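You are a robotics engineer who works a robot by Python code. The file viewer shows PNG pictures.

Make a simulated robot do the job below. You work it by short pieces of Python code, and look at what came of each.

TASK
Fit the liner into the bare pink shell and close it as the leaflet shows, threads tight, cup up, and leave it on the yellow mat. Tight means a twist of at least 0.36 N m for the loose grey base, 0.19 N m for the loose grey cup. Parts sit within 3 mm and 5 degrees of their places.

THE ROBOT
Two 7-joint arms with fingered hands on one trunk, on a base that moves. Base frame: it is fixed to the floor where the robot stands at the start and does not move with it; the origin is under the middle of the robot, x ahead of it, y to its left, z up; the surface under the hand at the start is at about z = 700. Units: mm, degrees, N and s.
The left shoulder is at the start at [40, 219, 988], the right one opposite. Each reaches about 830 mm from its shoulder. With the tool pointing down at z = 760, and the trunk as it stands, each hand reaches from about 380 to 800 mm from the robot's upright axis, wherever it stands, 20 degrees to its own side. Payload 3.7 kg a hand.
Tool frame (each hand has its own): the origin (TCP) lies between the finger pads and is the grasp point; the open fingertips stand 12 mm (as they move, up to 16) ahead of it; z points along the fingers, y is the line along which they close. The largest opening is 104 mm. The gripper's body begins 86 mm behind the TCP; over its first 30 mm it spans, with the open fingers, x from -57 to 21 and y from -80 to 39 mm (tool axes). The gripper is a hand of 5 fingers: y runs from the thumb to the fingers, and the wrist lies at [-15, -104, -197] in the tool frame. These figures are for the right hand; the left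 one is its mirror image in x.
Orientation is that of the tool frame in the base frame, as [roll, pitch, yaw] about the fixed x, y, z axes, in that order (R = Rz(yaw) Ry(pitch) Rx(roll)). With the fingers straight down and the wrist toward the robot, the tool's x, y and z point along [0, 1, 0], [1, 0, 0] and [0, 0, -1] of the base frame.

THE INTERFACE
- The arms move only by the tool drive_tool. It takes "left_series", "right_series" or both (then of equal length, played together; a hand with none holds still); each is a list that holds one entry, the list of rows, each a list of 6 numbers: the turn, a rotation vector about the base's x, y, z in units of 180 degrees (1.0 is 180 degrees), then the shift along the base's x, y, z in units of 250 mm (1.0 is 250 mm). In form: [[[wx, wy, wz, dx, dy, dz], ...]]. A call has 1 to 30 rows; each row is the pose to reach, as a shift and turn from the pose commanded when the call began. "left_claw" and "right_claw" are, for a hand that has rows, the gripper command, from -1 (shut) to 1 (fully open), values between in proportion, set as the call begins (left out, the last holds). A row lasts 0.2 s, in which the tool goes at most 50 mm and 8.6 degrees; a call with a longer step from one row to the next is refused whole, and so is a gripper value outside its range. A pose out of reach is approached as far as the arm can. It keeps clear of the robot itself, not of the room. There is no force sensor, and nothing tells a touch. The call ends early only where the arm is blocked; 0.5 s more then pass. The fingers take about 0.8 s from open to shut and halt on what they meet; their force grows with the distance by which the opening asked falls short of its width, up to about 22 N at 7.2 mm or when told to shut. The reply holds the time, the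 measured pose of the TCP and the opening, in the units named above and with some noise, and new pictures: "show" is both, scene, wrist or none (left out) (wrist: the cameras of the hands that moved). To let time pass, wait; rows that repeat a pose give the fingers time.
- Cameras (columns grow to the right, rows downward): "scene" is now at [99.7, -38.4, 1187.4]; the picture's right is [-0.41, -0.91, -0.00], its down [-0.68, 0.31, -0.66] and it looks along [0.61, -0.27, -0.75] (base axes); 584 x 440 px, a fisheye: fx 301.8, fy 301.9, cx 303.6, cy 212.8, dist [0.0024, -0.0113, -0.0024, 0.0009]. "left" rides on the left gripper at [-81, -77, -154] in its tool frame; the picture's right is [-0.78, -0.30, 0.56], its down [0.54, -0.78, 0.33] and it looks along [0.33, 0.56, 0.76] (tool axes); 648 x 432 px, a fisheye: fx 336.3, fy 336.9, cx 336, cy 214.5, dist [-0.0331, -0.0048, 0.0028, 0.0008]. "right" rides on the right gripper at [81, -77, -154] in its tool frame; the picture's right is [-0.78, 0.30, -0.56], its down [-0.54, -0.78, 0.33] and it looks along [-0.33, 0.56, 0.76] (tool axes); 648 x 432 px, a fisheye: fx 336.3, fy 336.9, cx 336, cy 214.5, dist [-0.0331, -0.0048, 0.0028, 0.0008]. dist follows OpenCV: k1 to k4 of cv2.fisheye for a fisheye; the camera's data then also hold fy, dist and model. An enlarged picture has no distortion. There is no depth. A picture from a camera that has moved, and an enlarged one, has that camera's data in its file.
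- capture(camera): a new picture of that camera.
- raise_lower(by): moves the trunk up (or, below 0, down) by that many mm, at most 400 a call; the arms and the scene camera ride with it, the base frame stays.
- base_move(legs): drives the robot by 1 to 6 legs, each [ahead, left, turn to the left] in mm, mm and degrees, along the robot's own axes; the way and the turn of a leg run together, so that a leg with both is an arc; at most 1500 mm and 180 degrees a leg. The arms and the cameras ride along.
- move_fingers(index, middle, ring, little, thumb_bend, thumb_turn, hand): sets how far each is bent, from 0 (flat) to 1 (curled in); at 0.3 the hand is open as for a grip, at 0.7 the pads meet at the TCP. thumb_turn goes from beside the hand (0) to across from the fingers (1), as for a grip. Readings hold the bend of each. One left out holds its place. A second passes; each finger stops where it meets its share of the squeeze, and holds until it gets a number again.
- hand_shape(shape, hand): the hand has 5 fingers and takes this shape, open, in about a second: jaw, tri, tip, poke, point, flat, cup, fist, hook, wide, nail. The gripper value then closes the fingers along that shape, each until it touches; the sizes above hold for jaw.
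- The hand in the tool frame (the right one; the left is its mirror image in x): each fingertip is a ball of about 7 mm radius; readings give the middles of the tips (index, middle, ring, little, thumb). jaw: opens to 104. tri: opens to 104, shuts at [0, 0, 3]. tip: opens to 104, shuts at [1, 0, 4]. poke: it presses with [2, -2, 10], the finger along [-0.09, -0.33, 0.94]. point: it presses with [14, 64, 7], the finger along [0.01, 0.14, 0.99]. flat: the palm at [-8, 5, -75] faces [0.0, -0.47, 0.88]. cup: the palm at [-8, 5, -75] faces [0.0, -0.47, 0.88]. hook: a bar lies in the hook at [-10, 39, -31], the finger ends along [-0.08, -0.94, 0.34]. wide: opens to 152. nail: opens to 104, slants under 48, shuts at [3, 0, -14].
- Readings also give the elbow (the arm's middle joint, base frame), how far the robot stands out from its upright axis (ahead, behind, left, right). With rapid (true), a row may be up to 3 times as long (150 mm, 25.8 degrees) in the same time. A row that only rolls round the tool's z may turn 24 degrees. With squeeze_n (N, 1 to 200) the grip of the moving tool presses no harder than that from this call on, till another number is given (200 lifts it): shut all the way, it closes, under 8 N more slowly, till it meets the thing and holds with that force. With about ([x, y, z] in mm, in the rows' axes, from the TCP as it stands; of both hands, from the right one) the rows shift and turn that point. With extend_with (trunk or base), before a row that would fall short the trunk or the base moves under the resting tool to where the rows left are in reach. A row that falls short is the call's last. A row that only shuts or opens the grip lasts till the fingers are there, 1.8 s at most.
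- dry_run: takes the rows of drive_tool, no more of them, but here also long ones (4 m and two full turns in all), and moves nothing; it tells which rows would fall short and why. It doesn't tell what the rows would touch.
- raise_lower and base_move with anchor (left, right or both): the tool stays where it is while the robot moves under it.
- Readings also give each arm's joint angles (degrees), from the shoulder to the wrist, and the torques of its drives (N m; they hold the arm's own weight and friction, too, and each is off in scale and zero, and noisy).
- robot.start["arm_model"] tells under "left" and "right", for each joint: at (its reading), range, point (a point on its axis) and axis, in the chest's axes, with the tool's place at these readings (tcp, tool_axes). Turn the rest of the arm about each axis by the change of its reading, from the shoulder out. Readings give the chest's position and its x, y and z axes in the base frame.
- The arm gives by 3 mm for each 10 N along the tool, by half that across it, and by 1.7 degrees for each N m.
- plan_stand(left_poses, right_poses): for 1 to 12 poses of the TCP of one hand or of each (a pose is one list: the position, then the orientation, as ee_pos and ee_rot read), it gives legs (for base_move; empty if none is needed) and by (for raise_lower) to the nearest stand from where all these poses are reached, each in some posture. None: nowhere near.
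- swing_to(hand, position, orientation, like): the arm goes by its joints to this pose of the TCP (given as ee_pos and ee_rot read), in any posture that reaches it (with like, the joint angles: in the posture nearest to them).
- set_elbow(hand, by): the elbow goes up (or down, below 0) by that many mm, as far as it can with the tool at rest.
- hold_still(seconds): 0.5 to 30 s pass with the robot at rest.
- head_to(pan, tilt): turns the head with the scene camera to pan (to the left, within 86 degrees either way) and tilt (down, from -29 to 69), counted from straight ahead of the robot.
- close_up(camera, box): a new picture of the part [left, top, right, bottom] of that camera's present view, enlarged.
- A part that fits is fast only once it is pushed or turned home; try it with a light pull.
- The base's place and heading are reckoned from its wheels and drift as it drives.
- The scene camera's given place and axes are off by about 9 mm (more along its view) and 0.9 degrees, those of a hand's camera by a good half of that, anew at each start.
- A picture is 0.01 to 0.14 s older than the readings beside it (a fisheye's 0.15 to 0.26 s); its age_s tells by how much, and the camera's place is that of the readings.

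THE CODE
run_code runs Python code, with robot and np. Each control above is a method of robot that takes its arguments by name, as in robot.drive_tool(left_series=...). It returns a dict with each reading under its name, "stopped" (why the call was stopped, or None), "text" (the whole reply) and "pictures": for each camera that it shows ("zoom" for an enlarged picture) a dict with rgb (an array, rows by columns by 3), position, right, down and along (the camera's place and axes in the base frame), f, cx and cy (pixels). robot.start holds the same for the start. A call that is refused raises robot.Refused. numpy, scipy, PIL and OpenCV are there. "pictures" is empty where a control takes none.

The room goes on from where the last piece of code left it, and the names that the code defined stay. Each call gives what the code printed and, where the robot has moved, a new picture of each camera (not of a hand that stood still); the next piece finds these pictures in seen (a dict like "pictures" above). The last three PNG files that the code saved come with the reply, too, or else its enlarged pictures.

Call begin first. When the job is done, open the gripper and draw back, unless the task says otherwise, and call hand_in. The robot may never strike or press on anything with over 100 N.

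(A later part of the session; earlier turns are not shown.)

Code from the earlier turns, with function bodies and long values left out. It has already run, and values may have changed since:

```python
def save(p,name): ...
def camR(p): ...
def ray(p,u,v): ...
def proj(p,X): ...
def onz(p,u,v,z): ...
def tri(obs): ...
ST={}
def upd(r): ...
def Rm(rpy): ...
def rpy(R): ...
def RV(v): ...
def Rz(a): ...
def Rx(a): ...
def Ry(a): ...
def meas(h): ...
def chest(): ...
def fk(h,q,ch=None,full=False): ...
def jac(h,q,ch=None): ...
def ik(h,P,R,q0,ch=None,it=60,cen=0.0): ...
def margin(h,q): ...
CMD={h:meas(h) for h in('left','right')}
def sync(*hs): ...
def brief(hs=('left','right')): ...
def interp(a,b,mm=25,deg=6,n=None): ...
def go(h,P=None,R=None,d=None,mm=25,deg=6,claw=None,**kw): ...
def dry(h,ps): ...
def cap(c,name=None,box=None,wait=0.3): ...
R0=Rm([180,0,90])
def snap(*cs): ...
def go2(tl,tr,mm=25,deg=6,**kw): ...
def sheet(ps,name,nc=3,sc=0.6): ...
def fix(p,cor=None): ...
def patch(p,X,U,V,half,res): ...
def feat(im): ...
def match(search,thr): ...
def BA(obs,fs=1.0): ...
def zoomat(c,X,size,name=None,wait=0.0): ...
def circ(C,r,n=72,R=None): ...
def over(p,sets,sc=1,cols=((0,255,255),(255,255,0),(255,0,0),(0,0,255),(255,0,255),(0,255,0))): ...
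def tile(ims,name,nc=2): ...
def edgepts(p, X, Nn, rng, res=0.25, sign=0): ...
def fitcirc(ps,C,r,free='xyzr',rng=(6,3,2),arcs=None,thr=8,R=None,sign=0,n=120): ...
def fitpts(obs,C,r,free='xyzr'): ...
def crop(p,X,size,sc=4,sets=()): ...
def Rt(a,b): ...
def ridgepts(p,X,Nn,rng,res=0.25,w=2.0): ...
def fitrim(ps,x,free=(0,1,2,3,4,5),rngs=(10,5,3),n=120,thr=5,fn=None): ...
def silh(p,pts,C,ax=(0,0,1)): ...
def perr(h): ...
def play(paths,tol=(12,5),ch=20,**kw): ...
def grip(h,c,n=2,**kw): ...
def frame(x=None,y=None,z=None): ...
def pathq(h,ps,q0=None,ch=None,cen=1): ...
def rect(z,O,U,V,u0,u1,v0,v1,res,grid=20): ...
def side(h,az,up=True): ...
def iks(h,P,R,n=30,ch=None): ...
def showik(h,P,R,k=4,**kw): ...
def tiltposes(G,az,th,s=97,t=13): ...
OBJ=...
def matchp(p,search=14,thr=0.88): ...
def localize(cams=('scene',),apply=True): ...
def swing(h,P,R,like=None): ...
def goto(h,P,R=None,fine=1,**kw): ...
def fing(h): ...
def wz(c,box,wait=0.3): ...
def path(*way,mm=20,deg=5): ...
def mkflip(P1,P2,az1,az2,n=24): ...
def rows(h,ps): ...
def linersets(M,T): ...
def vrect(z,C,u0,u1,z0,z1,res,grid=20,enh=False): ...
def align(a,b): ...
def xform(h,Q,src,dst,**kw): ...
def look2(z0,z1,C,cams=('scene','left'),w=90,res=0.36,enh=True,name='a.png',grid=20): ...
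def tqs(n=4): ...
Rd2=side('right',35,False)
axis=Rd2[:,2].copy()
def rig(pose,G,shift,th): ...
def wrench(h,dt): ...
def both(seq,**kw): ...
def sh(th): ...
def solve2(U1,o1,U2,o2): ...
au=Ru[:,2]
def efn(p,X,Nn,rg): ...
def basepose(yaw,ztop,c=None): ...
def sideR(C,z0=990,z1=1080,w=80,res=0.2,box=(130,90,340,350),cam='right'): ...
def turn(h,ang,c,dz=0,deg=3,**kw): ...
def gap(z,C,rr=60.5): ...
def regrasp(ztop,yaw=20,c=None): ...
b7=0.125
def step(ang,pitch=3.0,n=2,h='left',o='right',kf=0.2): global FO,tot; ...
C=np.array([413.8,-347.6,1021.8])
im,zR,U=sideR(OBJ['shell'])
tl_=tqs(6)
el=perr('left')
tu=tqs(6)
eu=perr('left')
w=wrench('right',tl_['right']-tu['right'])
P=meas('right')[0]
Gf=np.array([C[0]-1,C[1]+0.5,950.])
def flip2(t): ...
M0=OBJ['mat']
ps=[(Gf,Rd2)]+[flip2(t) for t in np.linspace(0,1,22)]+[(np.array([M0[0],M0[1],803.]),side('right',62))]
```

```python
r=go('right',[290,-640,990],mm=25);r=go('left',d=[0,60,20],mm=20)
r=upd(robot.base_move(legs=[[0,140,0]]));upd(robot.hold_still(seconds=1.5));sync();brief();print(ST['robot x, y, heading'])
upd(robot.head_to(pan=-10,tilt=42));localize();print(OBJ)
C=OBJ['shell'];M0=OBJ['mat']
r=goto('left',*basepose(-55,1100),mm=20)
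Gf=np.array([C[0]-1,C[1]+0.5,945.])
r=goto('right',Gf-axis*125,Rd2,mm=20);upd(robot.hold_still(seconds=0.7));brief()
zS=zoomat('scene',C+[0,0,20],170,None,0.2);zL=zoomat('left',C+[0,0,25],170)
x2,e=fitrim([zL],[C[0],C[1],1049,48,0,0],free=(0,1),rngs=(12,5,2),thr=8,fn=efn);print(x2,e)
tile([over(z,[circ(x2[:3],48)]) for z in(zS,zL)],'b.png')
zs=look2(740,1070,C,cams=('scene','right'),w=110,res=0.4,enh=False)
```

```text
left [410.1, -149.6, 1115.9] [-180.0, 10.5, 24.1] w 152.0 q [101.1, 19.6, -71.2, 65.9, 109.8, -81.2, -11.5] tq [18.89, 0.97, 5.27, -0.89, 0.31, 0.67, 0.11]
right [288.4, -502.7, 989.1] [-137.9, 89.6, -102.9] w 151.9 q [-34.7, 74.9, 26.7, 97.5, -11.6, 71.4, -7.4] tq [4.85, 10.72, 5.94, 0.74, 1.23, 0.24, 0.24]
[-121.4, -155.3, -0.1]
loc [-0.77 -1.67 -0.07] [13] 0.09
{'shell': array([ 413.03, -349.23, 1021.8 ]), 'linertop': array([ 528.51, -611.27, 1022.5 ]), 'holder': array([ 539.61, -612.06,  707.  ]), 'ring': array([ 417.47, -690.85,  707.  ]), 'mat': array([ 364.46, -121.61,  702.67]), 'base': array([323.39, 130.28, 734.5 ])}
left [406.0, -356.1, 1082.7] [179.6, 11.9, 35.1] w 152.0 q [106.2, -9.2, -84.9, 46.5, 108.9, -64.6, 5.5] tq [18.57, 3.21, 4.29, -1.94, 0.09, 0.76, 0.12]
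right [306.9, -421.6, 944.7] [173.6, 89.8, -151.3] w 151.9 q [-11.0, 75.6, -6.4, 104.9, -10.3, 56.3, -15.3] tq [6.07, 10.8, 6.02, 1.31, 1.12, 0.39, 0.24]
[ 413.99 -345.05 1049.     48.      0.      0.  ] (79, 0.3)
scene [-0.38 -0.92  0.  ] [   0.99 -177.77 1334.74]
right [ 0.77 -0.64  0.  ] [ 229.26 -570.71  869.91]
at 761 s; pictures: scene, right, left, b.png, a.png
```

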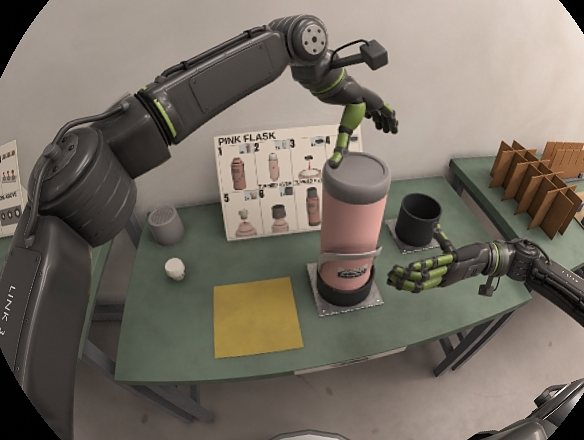

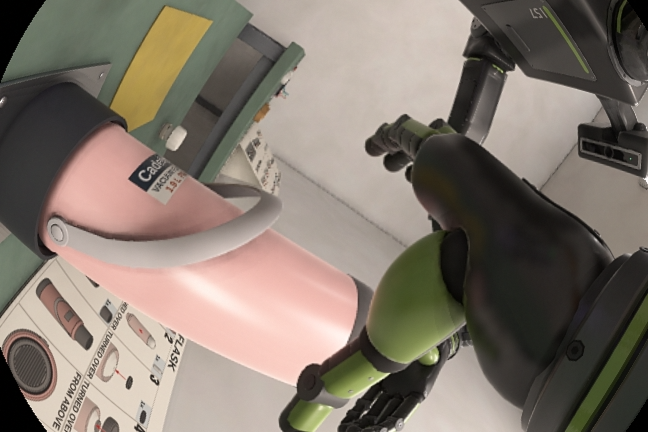

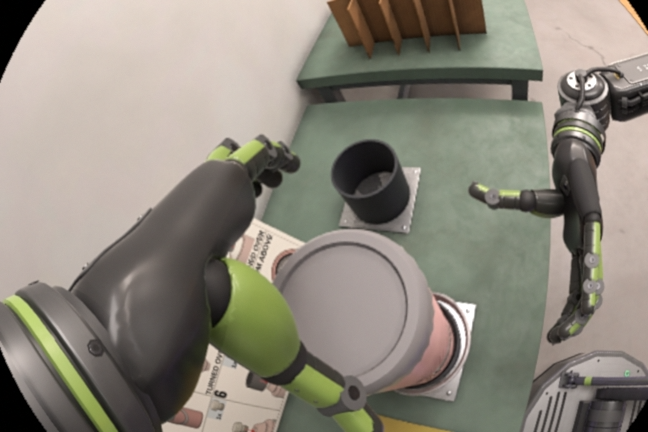

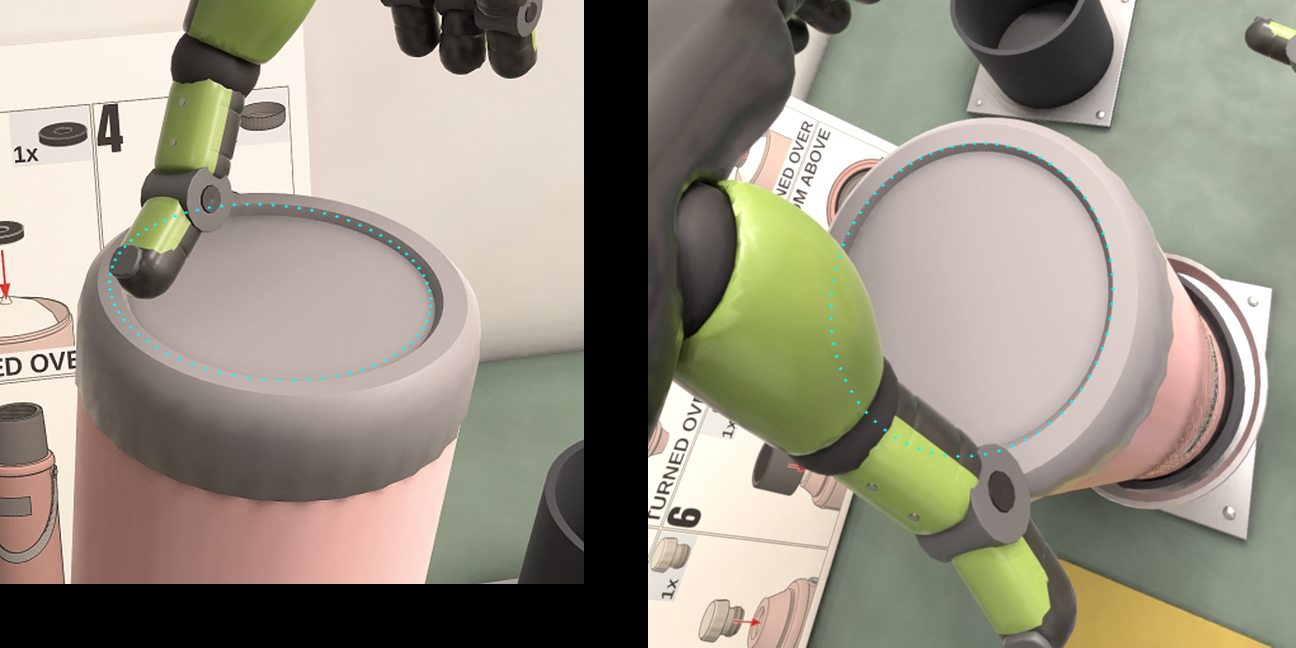

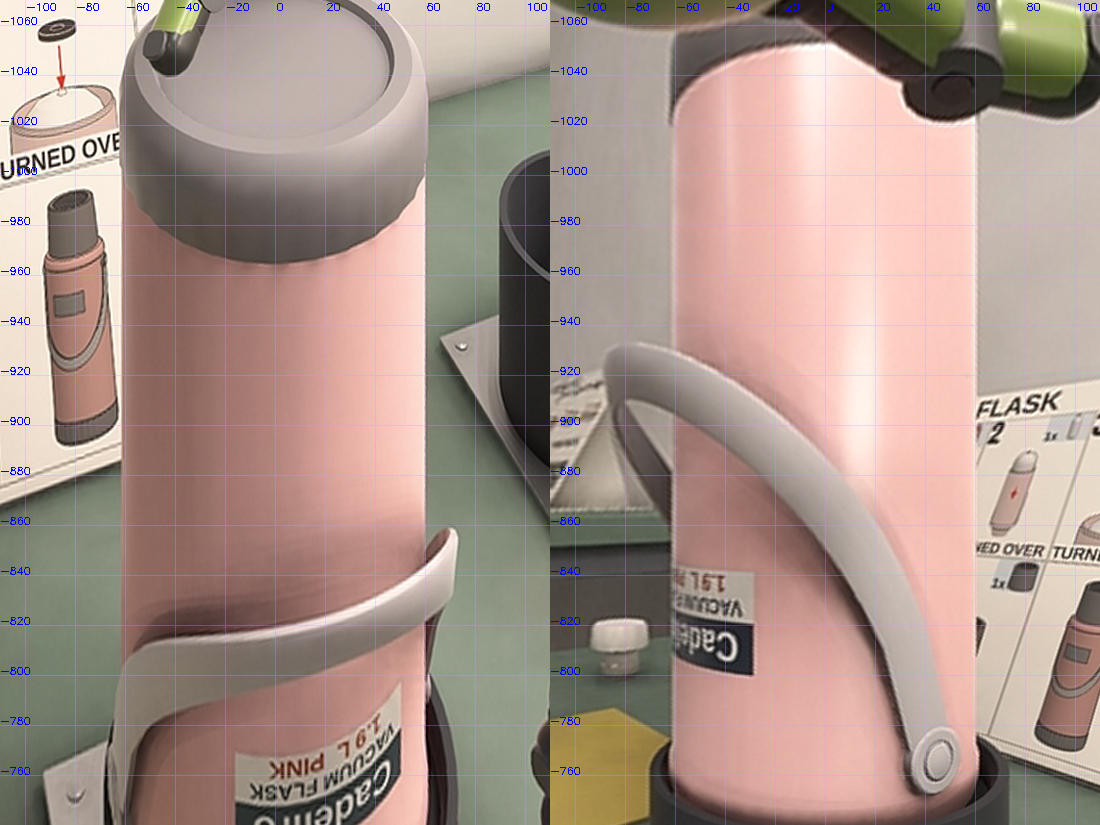

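```python
r=goto('left',*basepose(-55,1049.5,c=[413.6,-346.5]),mm=6)
r=grip('left',0.8,2);r=grip('left',-1,7);fing('left')
Gf=np.array([413.,-348.3,945.])
r=goto('right',Gf-axis*30,Rd2,mm=12);t0=tqs(1)
r=goto('right',Gf-axis*1-Rd2[:,1]*1,Rd2,mm=5);t=tqs(2);print(wrench('right',t['right']-t0['right']),perr('right'));t0=t
r=grip('right',0.8,3);r=grip('right',-1,8);fing('right');t=tqs(2);print(wrench('right',t['right']-t0['right']))
r=grip('left',0.75,3);r=grip('left',1,2);r=go('left',d=[0,0,50],mm=10);fing('right');t=tqs(1);print(wrench('right',t['right']-t0['right']))
r=goto('left',[400,230,1080],Rz(-50)@Ry(-35)@R0,mm=35,fine=0);brief();fing('right')
save(zoomat('scene',Gf,300,None,0.3),'a.png')
```

```text
left w 113.5 [0.29, 0.27, 0.29, 0.3, 0.38, 0.96] [[-5.6, 61.8, 0.2], [11.7, 63.9, 1.1], [27.4, 61.0, 0.7], [43.0, 57.0, -18.7], [-1.3, -67.3, -1.6]]
[ 5.84  3.08  0.94 -0.23  0.22  0.76] (array([-0.95, -0.41, -0.4 ]), array([-0.03, -0.1 ,  0.1 ]))
right w 113.5 [0.28, 0.27, 0.27, 0.28, 0.38, 0.97] [[5.6, 65.5, -1.4], [-10.4, 64.2, 2.7], [-28.2, 63.4, -1.8], [-43.7, 59.4, -20.9], [1.0, -63.7, 0.1]]
[ 2.77  0.89 -0.61  0.26  0.03 -0.04]
right w 114.6 [0.29, 0.28, 0.28, 0.28, 0.38, 0.97] [[5.9, 64.5, -2.4], [-12.0, 63.8, 1.9], [-27.9, 63.5, -1.5], [-44.6, 57.7, -20.0], [0.0, -63.7, -1.0]]
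[-0.15 -0.41 -2.13  0.14  0.06 -0.28]
left [398.9, 229.2, 1079.9] [145.0, -0.1, 39.9] w 152.0 q [74.4, 79.6, -60.7, 81.3, 143.6, -58.0, -61.1] tq [10.11, 4.51, 5.51, -0.18, 0.83, 0.56, 0.12]
right [411.8, -349.9, 945.1] [-61.4, 89.6, -26.5] w 113.1 q [27.2, 54.6, -31.5, 91.3, -32.0, 53.0, 1.2] tq [9.5, 6.56, 5.46, 2.0, 1.07, 0.01, 0.35]
right w 113.1 [0.29, 0.28, 0.28, 0.29, 0.37, 0.97] [[6.4, 62.2, -0.6], [-11.1, 63.0, 2.1], [-28.3, 62.2, 0.6], [-43.1, 58.0, -18.7], [0.0, -64.7, -1.3]]
at 789 s; pictures: scene, right, left, a.png
```

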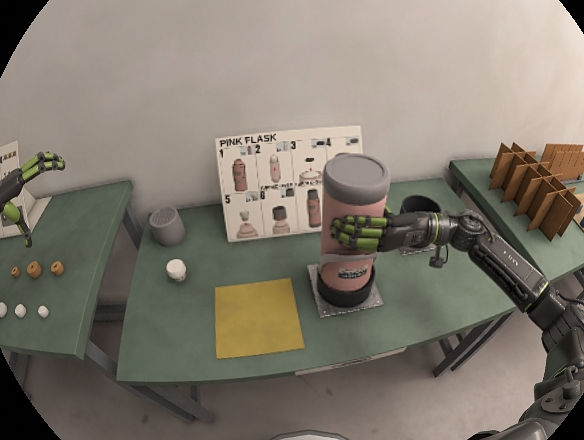

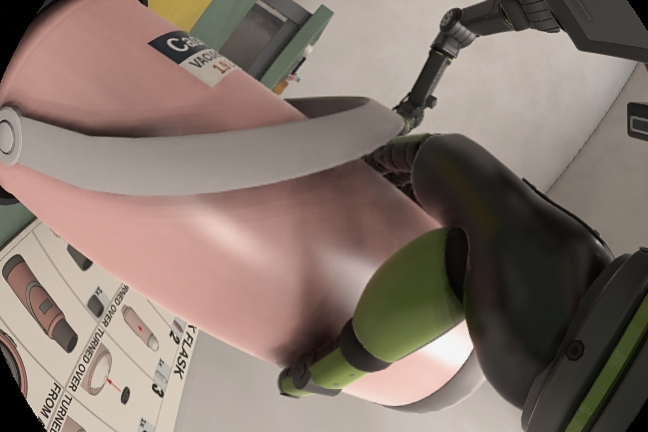

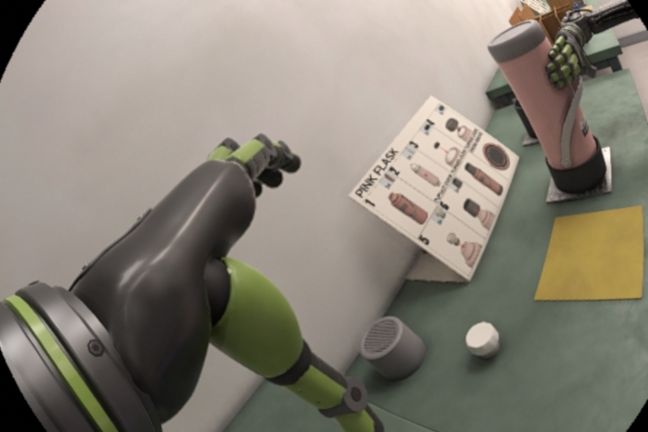

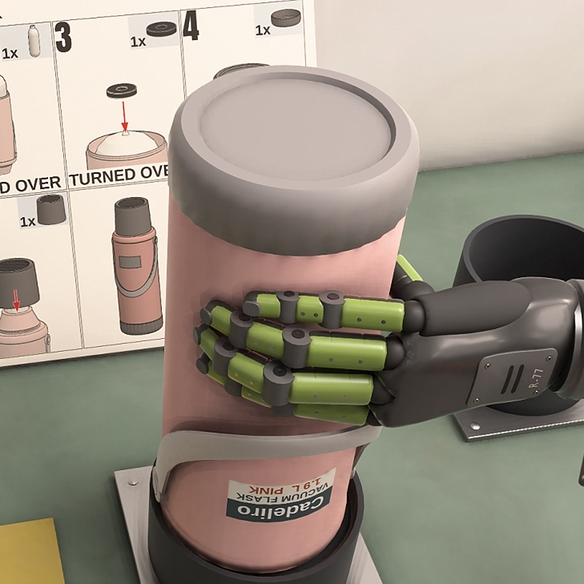

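```python
r=go('right',d=[0,0,16],mm=3);t=tqs(1);print(wrench('right',t['right']-t0['right']));fing('right')
r=go('right',d=[0,0,66],mm=7);fing('right');brief(['right'])
P1=CMD['right'][0].copy();Pe=np.array([M0[0],M0[1],845.])
def flip2(t):
    az=35+20*t;s=t*t*(3-2*t)
    P=P1+np.r_[(Pe-P1)[:2]*(0.5*t+0.5*s),(Pe-P1)[2]*max(0,(t-0.15)/0.85)**1.0]
    return P,Rz(az)@RV([-180*(1-t),0,0])@side('right',0)
pts=np.vstack([circ([x,0,0],r_,24,Ry(90)) for x,r_ in((-105,62),(-50,62),(0,62),(60,62),(120,62),(180,63),(200,47),(243,33))])
for t in np.linspace(0,1,11):
    P,R=flip2(t);X=P+pts@R.T;ov=np.linalg.norm(X[:,:2]-C[:2],axis=1)<80
    print(round(t,1),P.round(0),'low',X[:,2].min().round(0),'over stand',X[ov,2].min().round(0) if ov.any() else None,'xmax',X[:,0].max().round(0),'neck',(P+R[:,0]*243).round(0))
ps=[flip2(t) for t in np.linspace(0,1,26)]+[(Pe-[0,0,45],flip2(1)[1])];print(dry('right',ps))
```

```text
[-2.46 -0.28  6.95  0.12  0.1  -0.19]
right w 112.7 [0.29, 0.28, 0.28, 0.3, 0.36, 0.96] [[7.8, 63.7, -0.3], [-10.0, 63.8, 3.3], [-26.9, 61.7, -0.3], [-41.6, 57.3, -19.9], [3.1, -64.0, 0.7]]
right w 112.8 [0.29, 0.28, 0.28, 0.3, 0.36, 0.96] [[8.0, 64.0, -2.5], [-9.0, 63.0, 2.5], [-26.5, 61.6, -0.9], [-42.2, 57.7, -19.8], [1.2, -64.0, -0.3]]
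right [412.1, -350.5, 1027.9] [114.1, 89.9, 149.0] w 112.8 q [35.0, 59.9, -31.3, 97.9, -31.8, 50.0, 13.1] tq [14.44, 6.99, 9.18, 2.53, 2.12, -0.41, -0.11]
0.0 [ 413. -350. 1027.] low 784.0 over stand 784.0 xmax 476.0 neck [ 413. -350.  784.]
0.1 [ 410. -335. 1027.] low 786.0 over stand 786.0 xmax 490.0 neck [ 364. -275.  796.]
0.2 [ 405. -315. 1016.] low 800.0 over stand 883.0 xmax 502.0 neck [ 316. -204.  820.]
0.3 [ 400. -291.  995.] low 825.0 over stand 909.0 xmax 509.0 neck [ 271. -142.  852.]
0.4 [ 395. -264.  973.] low 858.0 over stand 915.0 xmax 510.0 neck [237. -95. 898.]
0.5 [ 389. -236.  952.] low 889.0 over stand 890.0 xmax 507.0 neck [217. -64. 952.]
0.6 [ 383. -207.  931.] low 839.0 over stand 841.0 xmax 500.0 neck [ 214.  -50. 1006.]
0.7 [ 377. -180.  909.] low 797.0 over stand 835.0 xmax 490.0 neck [ 229.  -51. 1052.]
0.8 [ 372. -156.  888.] low 766.0 over stand None xmax 475.0 neck [ 261.  -66. 1084.]
0.9 [ 368. -136.  866.] low 747.0 over stand None xmax 453.0 neck [ 308.  -91. 1098.]
1.0 [ 364. -122.  845.] low 740.0 over stand None xmax 427.0 neck [ 364. -122. 1088.]
every row is in reach
right fingertips at the last pose, as now bent (base frame): [[415.0, -160.0, 808.0], [417.0, -156.0, 791.0], [414.0, -158.0, 774.0], [400.0, -172.0, 758.0], [311.0, -85.0, 801.0]]
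at 794 s; pictures: scene, right
```

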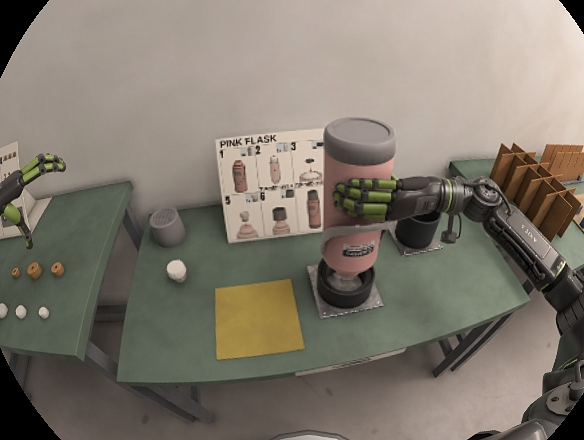

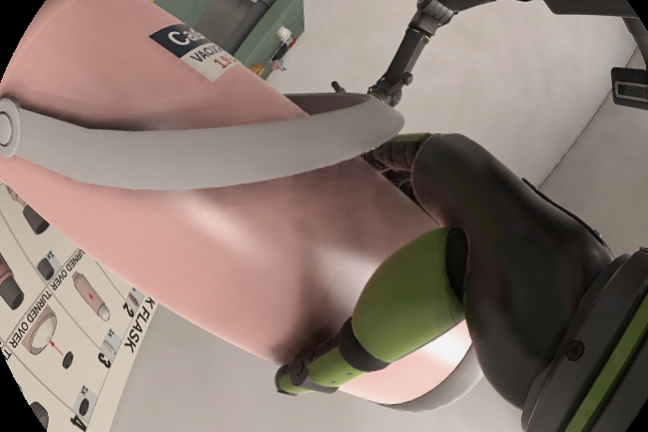

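```python
r=go('right',d=[0,0,8],mm=4);P1=CMD['right'][0].copy()
ts=np.linspace(0,1,49)
r=play({'right':[flip2(t) for t in ts[1:13]]});fing('right');brief(['right'])
```

```text
right w 113.0 [0.29, 0.28, 0.28, 0.3, 0.36, 0.97] [[7.6, 62.8, -1.0], [-9.0, 63.0, 2.5], [-26.5, 61.6, -0.9], [-42.4, 58.0, -19.7], [1.1, -63.8, -0.7]]
right [402.3, -304.3, 1013.8] [90.0, 45.0, 129.7] w 113.0 q [23.6, 46.7, -27.4, 96.3, -9.8, 46.2, 22.7] tq [14.42, 5.7, 8.69, 4.62, 2.17, 0.75, 0.24]
at 797 s; pictures: scene, right
```

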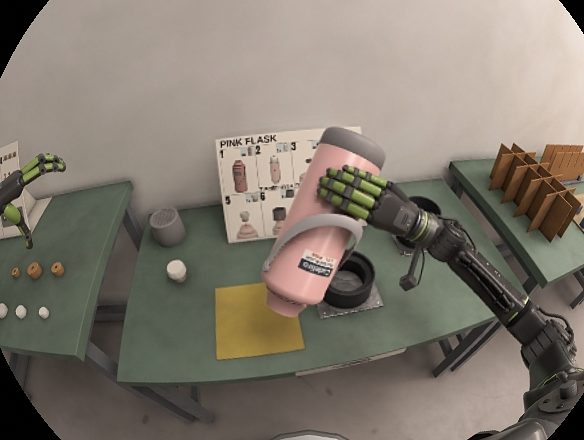

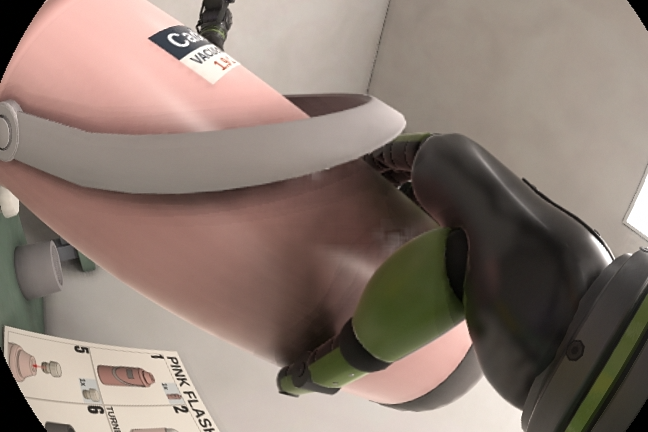

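```python
r=play({'right':[flip2(t) for t in np.linspace(0.25,1,31)[1:]]},ch=30);fing('right');brief(['right'])
upd(robot.head_to(pan=0,tilt=42));upd(robot.hold_still(seconds=0.5));fing('right')
zs=look2(690,1110,M0,cams=('scene','left'),w=110,res=0.45,enh=False)
```

```text
right w 111.3 [0.29, 0.28, 0.28, 0.3, 0.35, 0.97] [[4.5, 63.6, -1.3], [-12.0, 63.4, 2.8], [-29.8, 61.9, -1.0], [-43.8, 56.7, -18.4], [1.1, -63.8, -0.7]]
right [362.3, -121.6, 844.4] [-128.7, -89.2, 3.9] w 111.3 q [3.5, 13.1, -44.1, 103.8, 116.3, 28.6, -15.6] tq [10.76, -3.21, 2.29, 9.08, -1.1, -0.61, 0.23]
right w 112.2 [0.29, 0.28, 0.28, 0.29, 0.36, 0.98] [[6.1, 64.1, -0.9], [-12.0, 63.4, 2.8], [-28.6, 62.2, 0.2], [-44.0, 57.5, -19.6], [-2.1, -64.5, 0.3]]
scene [ 0.09 -1.    0.  ] [   2.87 -154.54 1344.76]
left [-0.95 -0.3   0.  ] [ 236.55  288.95 1163.6 ]
at 807 s; pictures: scene, right, a.png
```

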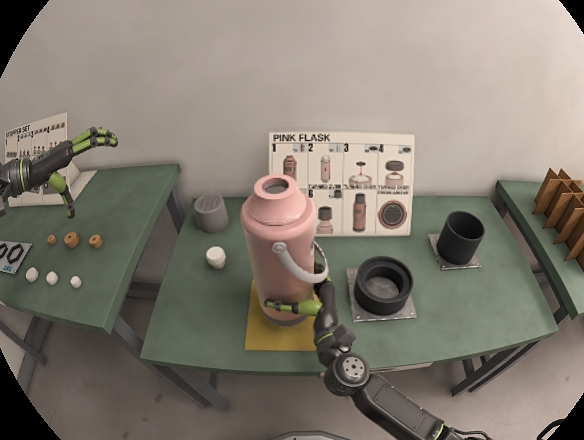

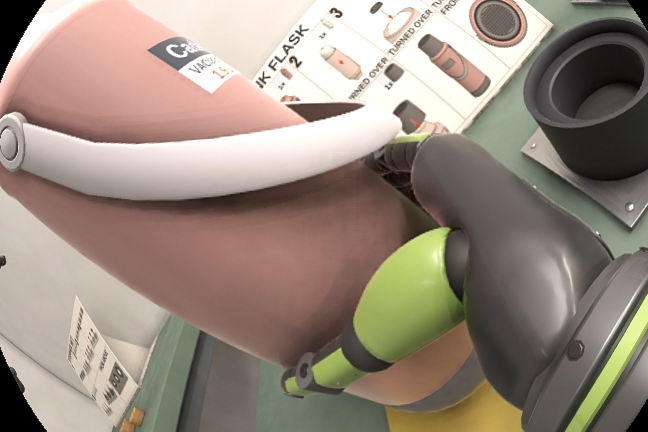

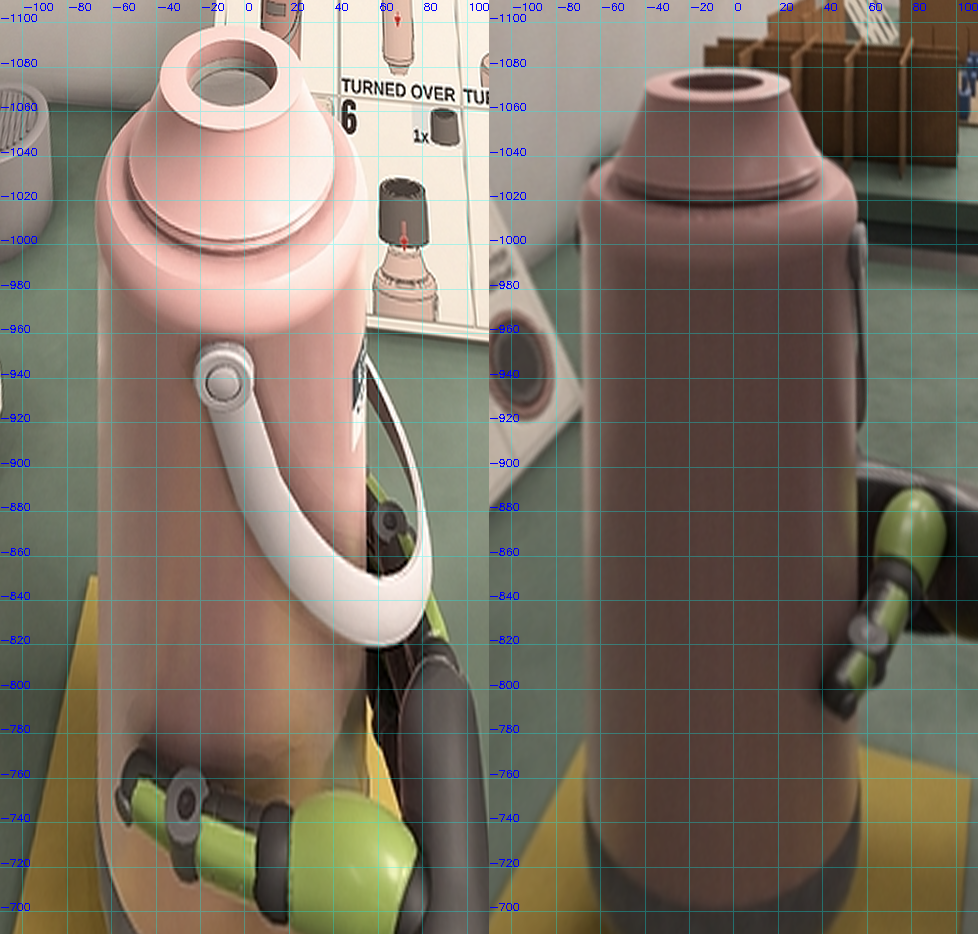

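```python
r=go('right',d=[-4,-6,-24],mm=6);t0=tqs(2)
for k in range(12):
    r=go('right',d=[0,0,-2.5]);t=tqs(1);w=wrench('right',t['right']-t0['right']);print(w,ST['right_ee_pos'])
    if w[2]<-8: break
zs=look2(690,1070,M0,cams=('scene','left'),w=110,res=0.45,enh=False)
```

```text
[-0.78 -0.69  0.78 -0.04  0.1   0.04] [361.2, -127.9, 818.8]
[ 0.03  0.96  1.07 -0.18  0.36 -0.27] [361.2, -128.4, 815.2]
[-0.9  -0.2  -1.89  0.31 -0.6  -0.17] [359.9, -127.4, 814.2]
[-0.7  -0.47  0.15 -0.05  0.09 -0.15] [360.4, -127.8, 810.9]
[-0.49  0.37 -3.39  0.14  0.06 -0.45] [359.5, -128.6, 809.8]
[-1.15 -2.3  -7.39  0.14  0.31 -0.23] [358.3, -128.2, 808.9]
[  0.22  -0.72 -10.15   0.24   0.38  -0.49] [359.5, -128.7, 807.7]
scene [ 0.09 -1.    0.  ] [   0.96 -154.44 1344.97]
left [-0.95 -0.3   0.  ] [ 233.85  289.45 1163.1 ]
at 817 s; pictures: scene, right, a.png
```

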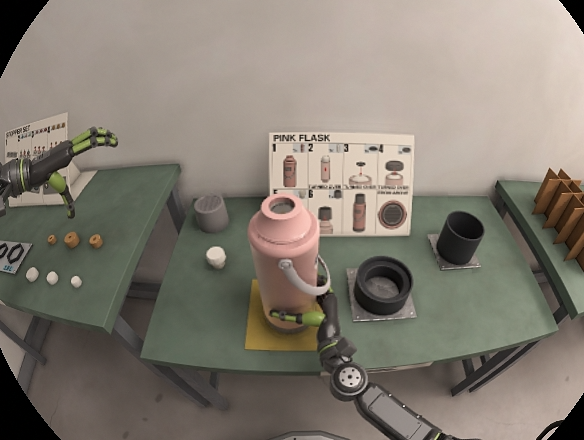

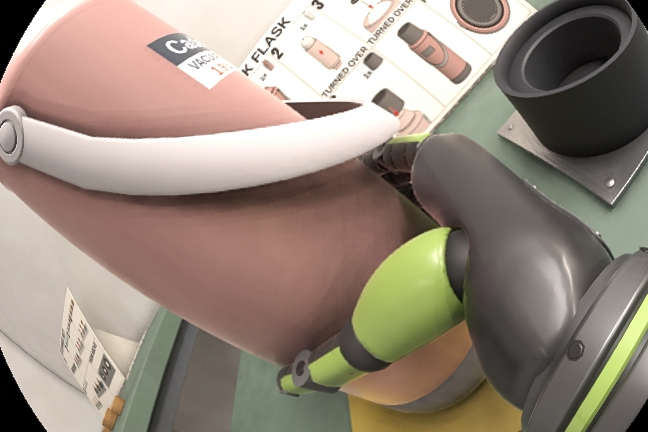

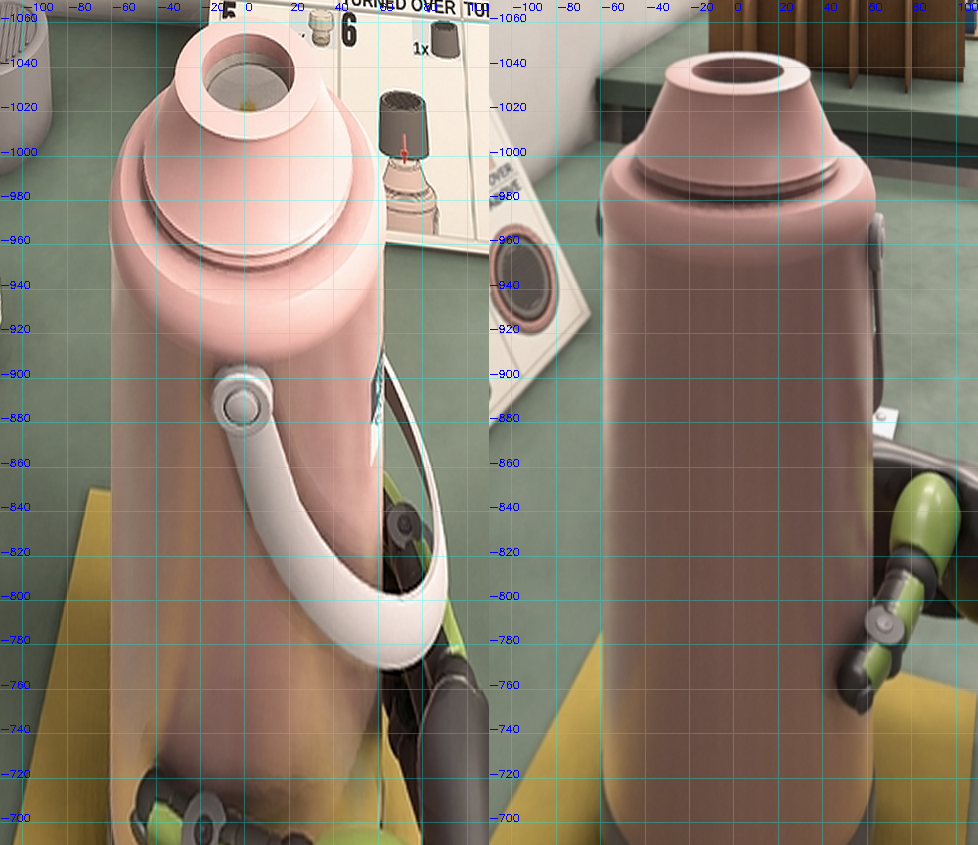

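```python
upd(robot.hand_shape(shape='tri',hand='left'));fing('left')
S0=np.array([512,87,748.])
ps=interp(CMD['left'],(np.array([470,160,860.]),R0),mm=25);print(dry('left',ps+[(np.array([512,87,740.]),R0)]))
r=goto('left',[470,160,860],R0,mm=25);upd(robot.head_to(pan=25,tilt=45));upd(robot.hold_still(seconds=0.7));brief(['left'])
zl2=zoomat('left',S0-[0,0,20],100,'stop_l',0.2);zs2=zoomat('scene',S0-[0,0,20],100,'stop_s')
zn=zoomat('scene',[M0[0],M0[1],1020],130)
tile([zl2['rgb'],zs2['rgb'],zn['rgb']],'a.png')
```

```text
left w 101.4 [0.3, 0.29, 0.92, 0.93, 0.3, 0.97] [[-9.3, 59.0, 2.1], [9.5, 60.8, 2.6], [25.2, -6.2, -50.0], [36.2, -7.7, -56.4], [-0.9, -60.1, 1.2]]
every row is in reach
left fingertips at the last pose, as now bent (base frame): [[570.0, 77.0, 738.0], [572.0, 95.0, 737.0], [504.0, 111.0, 790.0], [503.0, 122.0, 796.0], [451.0, 86.0, 739.0]]
left [470.4, 160.8, 862.3] [-179.9, 0.4, 90.1] w 101.5 q [76.4, 56.3, -82.9, 89.5, 59.4, -55.7, 41.2] tq [15.6, 2.62, 6.15, -0.07, -0.44, 0.54, 0.14]
at 824 s; pictures: scene, left, a.png
```

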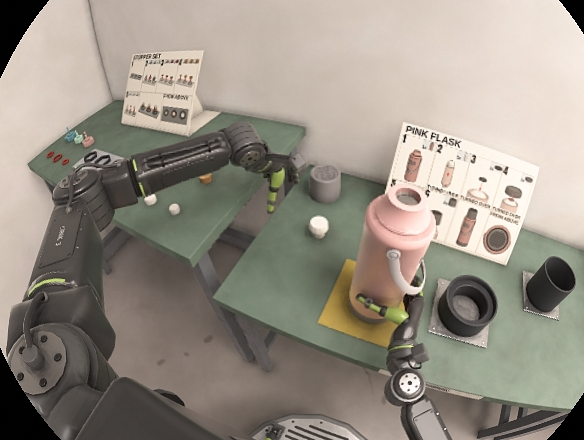

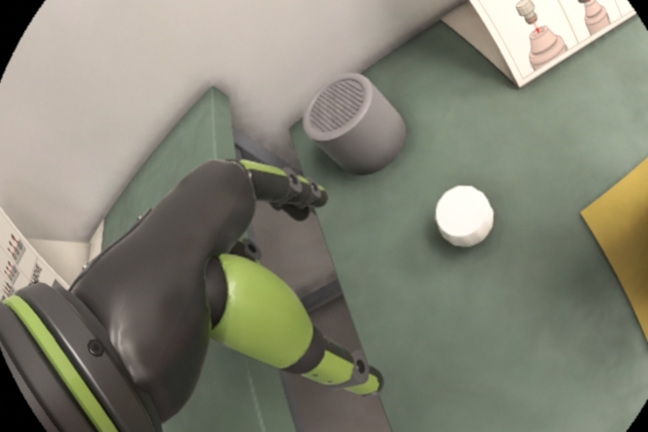

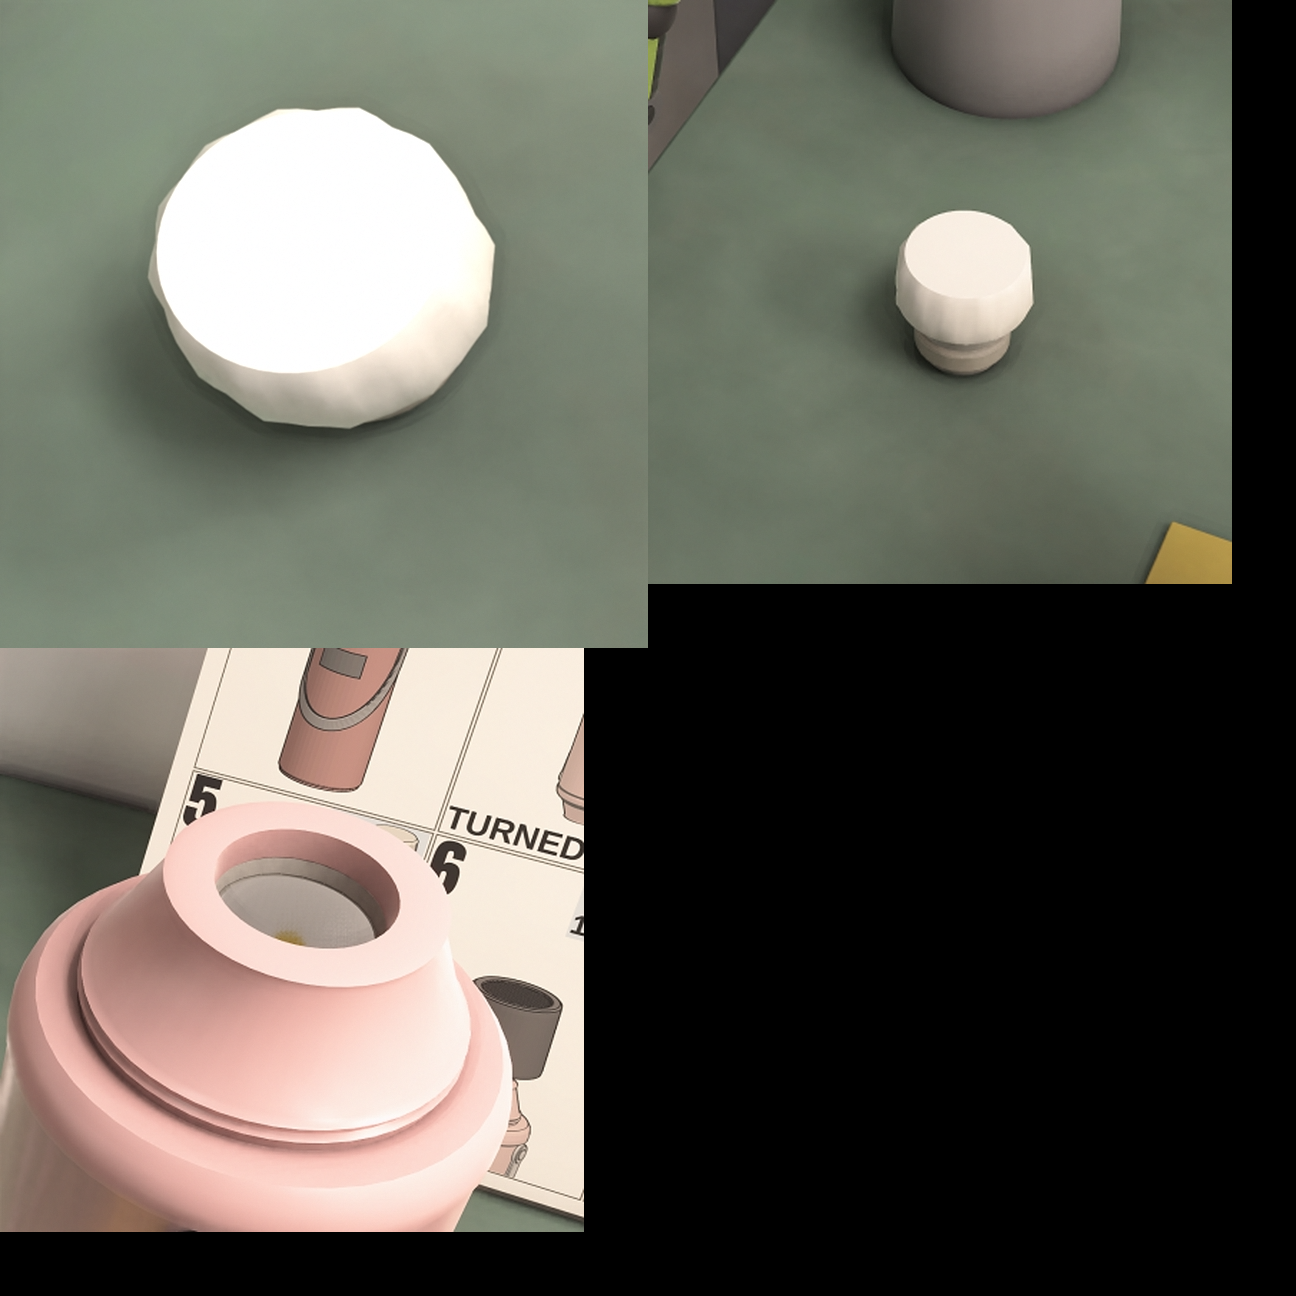

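```python
x,e=fitpts([(zl2,[(157,245),(285,373),(190,335),(200,150),(380,345),(285,110)]),(zs2,[(904-648,255),(964-648,211),(962-648,298),(1022-648,255)])],[512,87,750],22);print(x,e)
xs_=x
print('head',silh(zs2,[(896-648,290),(1034-648,295),(1031-648,255),(915-648,335),(1011-648,338)],x[:3]))
im,U=vrect(zs2,x[:3],-50,50,670,780,0.2,grid=10)
zl3=zoomat('left',[665,140,750],150,'cup_l');zs3=zoomat('scene',[665,140,750],150,'cup_s')
tile([over(zl2,[circ(x[:3],x[3])]),im,zl3['rgb'],zs3['rgb']],'a.png')
```

```text
[514.69  79.47 752.1   22.65] [-2.2  0.8  0.   2.6  0.2  1.3 -0.  -1.9  0.3 -4.1]
head [[ 25.51 731.33]
 [-26.57 731.81]
 [-24.4  753.37]
 [ 18.06 705.45]
 [-18.96 706.13]]
at 824 s; pictures: a.png
```

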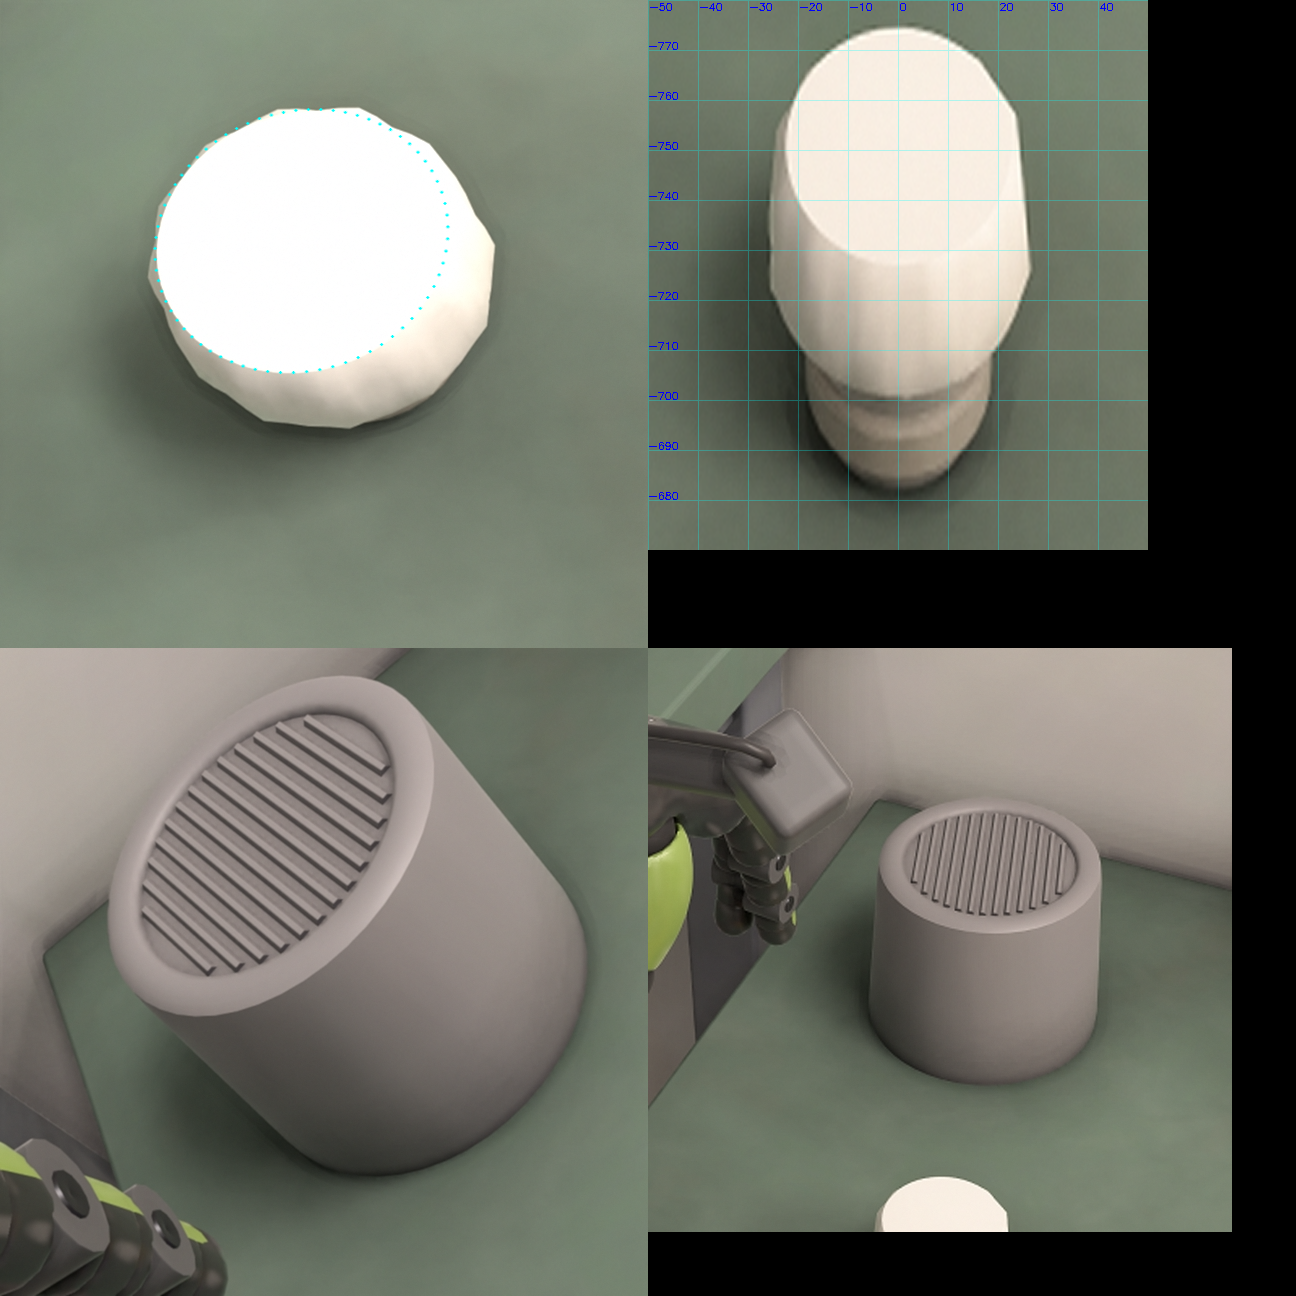

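```python
S0=np.array([514.7,79.5,752.1]);r=grip('left',0.5,3);fing('left')
r=goto('left',[S0[0],S0[1],790],R0,mm=18);r=goto('left',[S0[0],S0[1],745.5],R0,mm=8);upd(robot.hold_still(seconds=0.5));brief(['left'])
ims=[zoomat('left',S0-[0,0,15],110,None,0.2)['rgb']]
r=grip('left',0.15,3);fing('left');r=grip('left',-1,7);fing('left')
P,R=meas('left');SPT=R.T@(S0-P)
ims.append(zoomat('left',S0-[0,0,15],110,None,0.3)['rgb'])
r=go('left',d=[0,0,40],mm=8);fing('left');upd(robot.hold_still(seconds=0.5))
ims.append(zoomat('left',S0+[0,0,25],110,None,0.3)['rgb']);ims.append(zoomat('scene',S0+[0,0,25],140)['rgb']);tile(ims,'a.png')
```

```text
left w 77.7 [0.4, 0.4, 0.95, 0.96, 0.4, 0.99] [[-8.0, 46.3, 3.5], [8.4, 45.9, 4.0], [25.4, -7.8, -54.8], [36.9, -7.9, -62.0], [-0.4, -46.7, 3.2]]
left [514.7, 78.9, 745.5] [-179.9, -0.1, 90.0] w 78.1 q [67.2, 36.6, -86.0, 70.4, 47.3, -47.0, 49.6] tq [18.04, 2.39, 5.29, 0.39, -0.46, 0.46, 0.14]
left w 59.4 [0.47, 0.47, 0.95, 0.96, 0.47, 1.0] [[-8.5, 35.7, 4.0], [7.4, 37.2, 4.2], [25.4, -7.8, -54.8], [36.9, -7.9, -62.0], [-0.1, -38.5, 2.3]]
left w 38.3 [0.56, 0.54, 1.0, 1.0, 0.55, 1.0] [[-8.8, 25.9, 4.6], [9.2, 28.4, 3.2], [25.1, -5.0, -64.9], [37.3, -7.1, -69.4], [0.4, -29.1, 2.4]]
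left w 38.3 [0.56, 0.54, 1.0, 1.0, 0.55, 1.0] [[-8.8, 25.9, 4.6], [9.2, 28.4, 3.2], [25.1, -5.0, -64.9], [36.5, -4.8, -70.4], [0.4, -29.1, 2.4]]
at 836 s; pictures: scene, left, a.png
```

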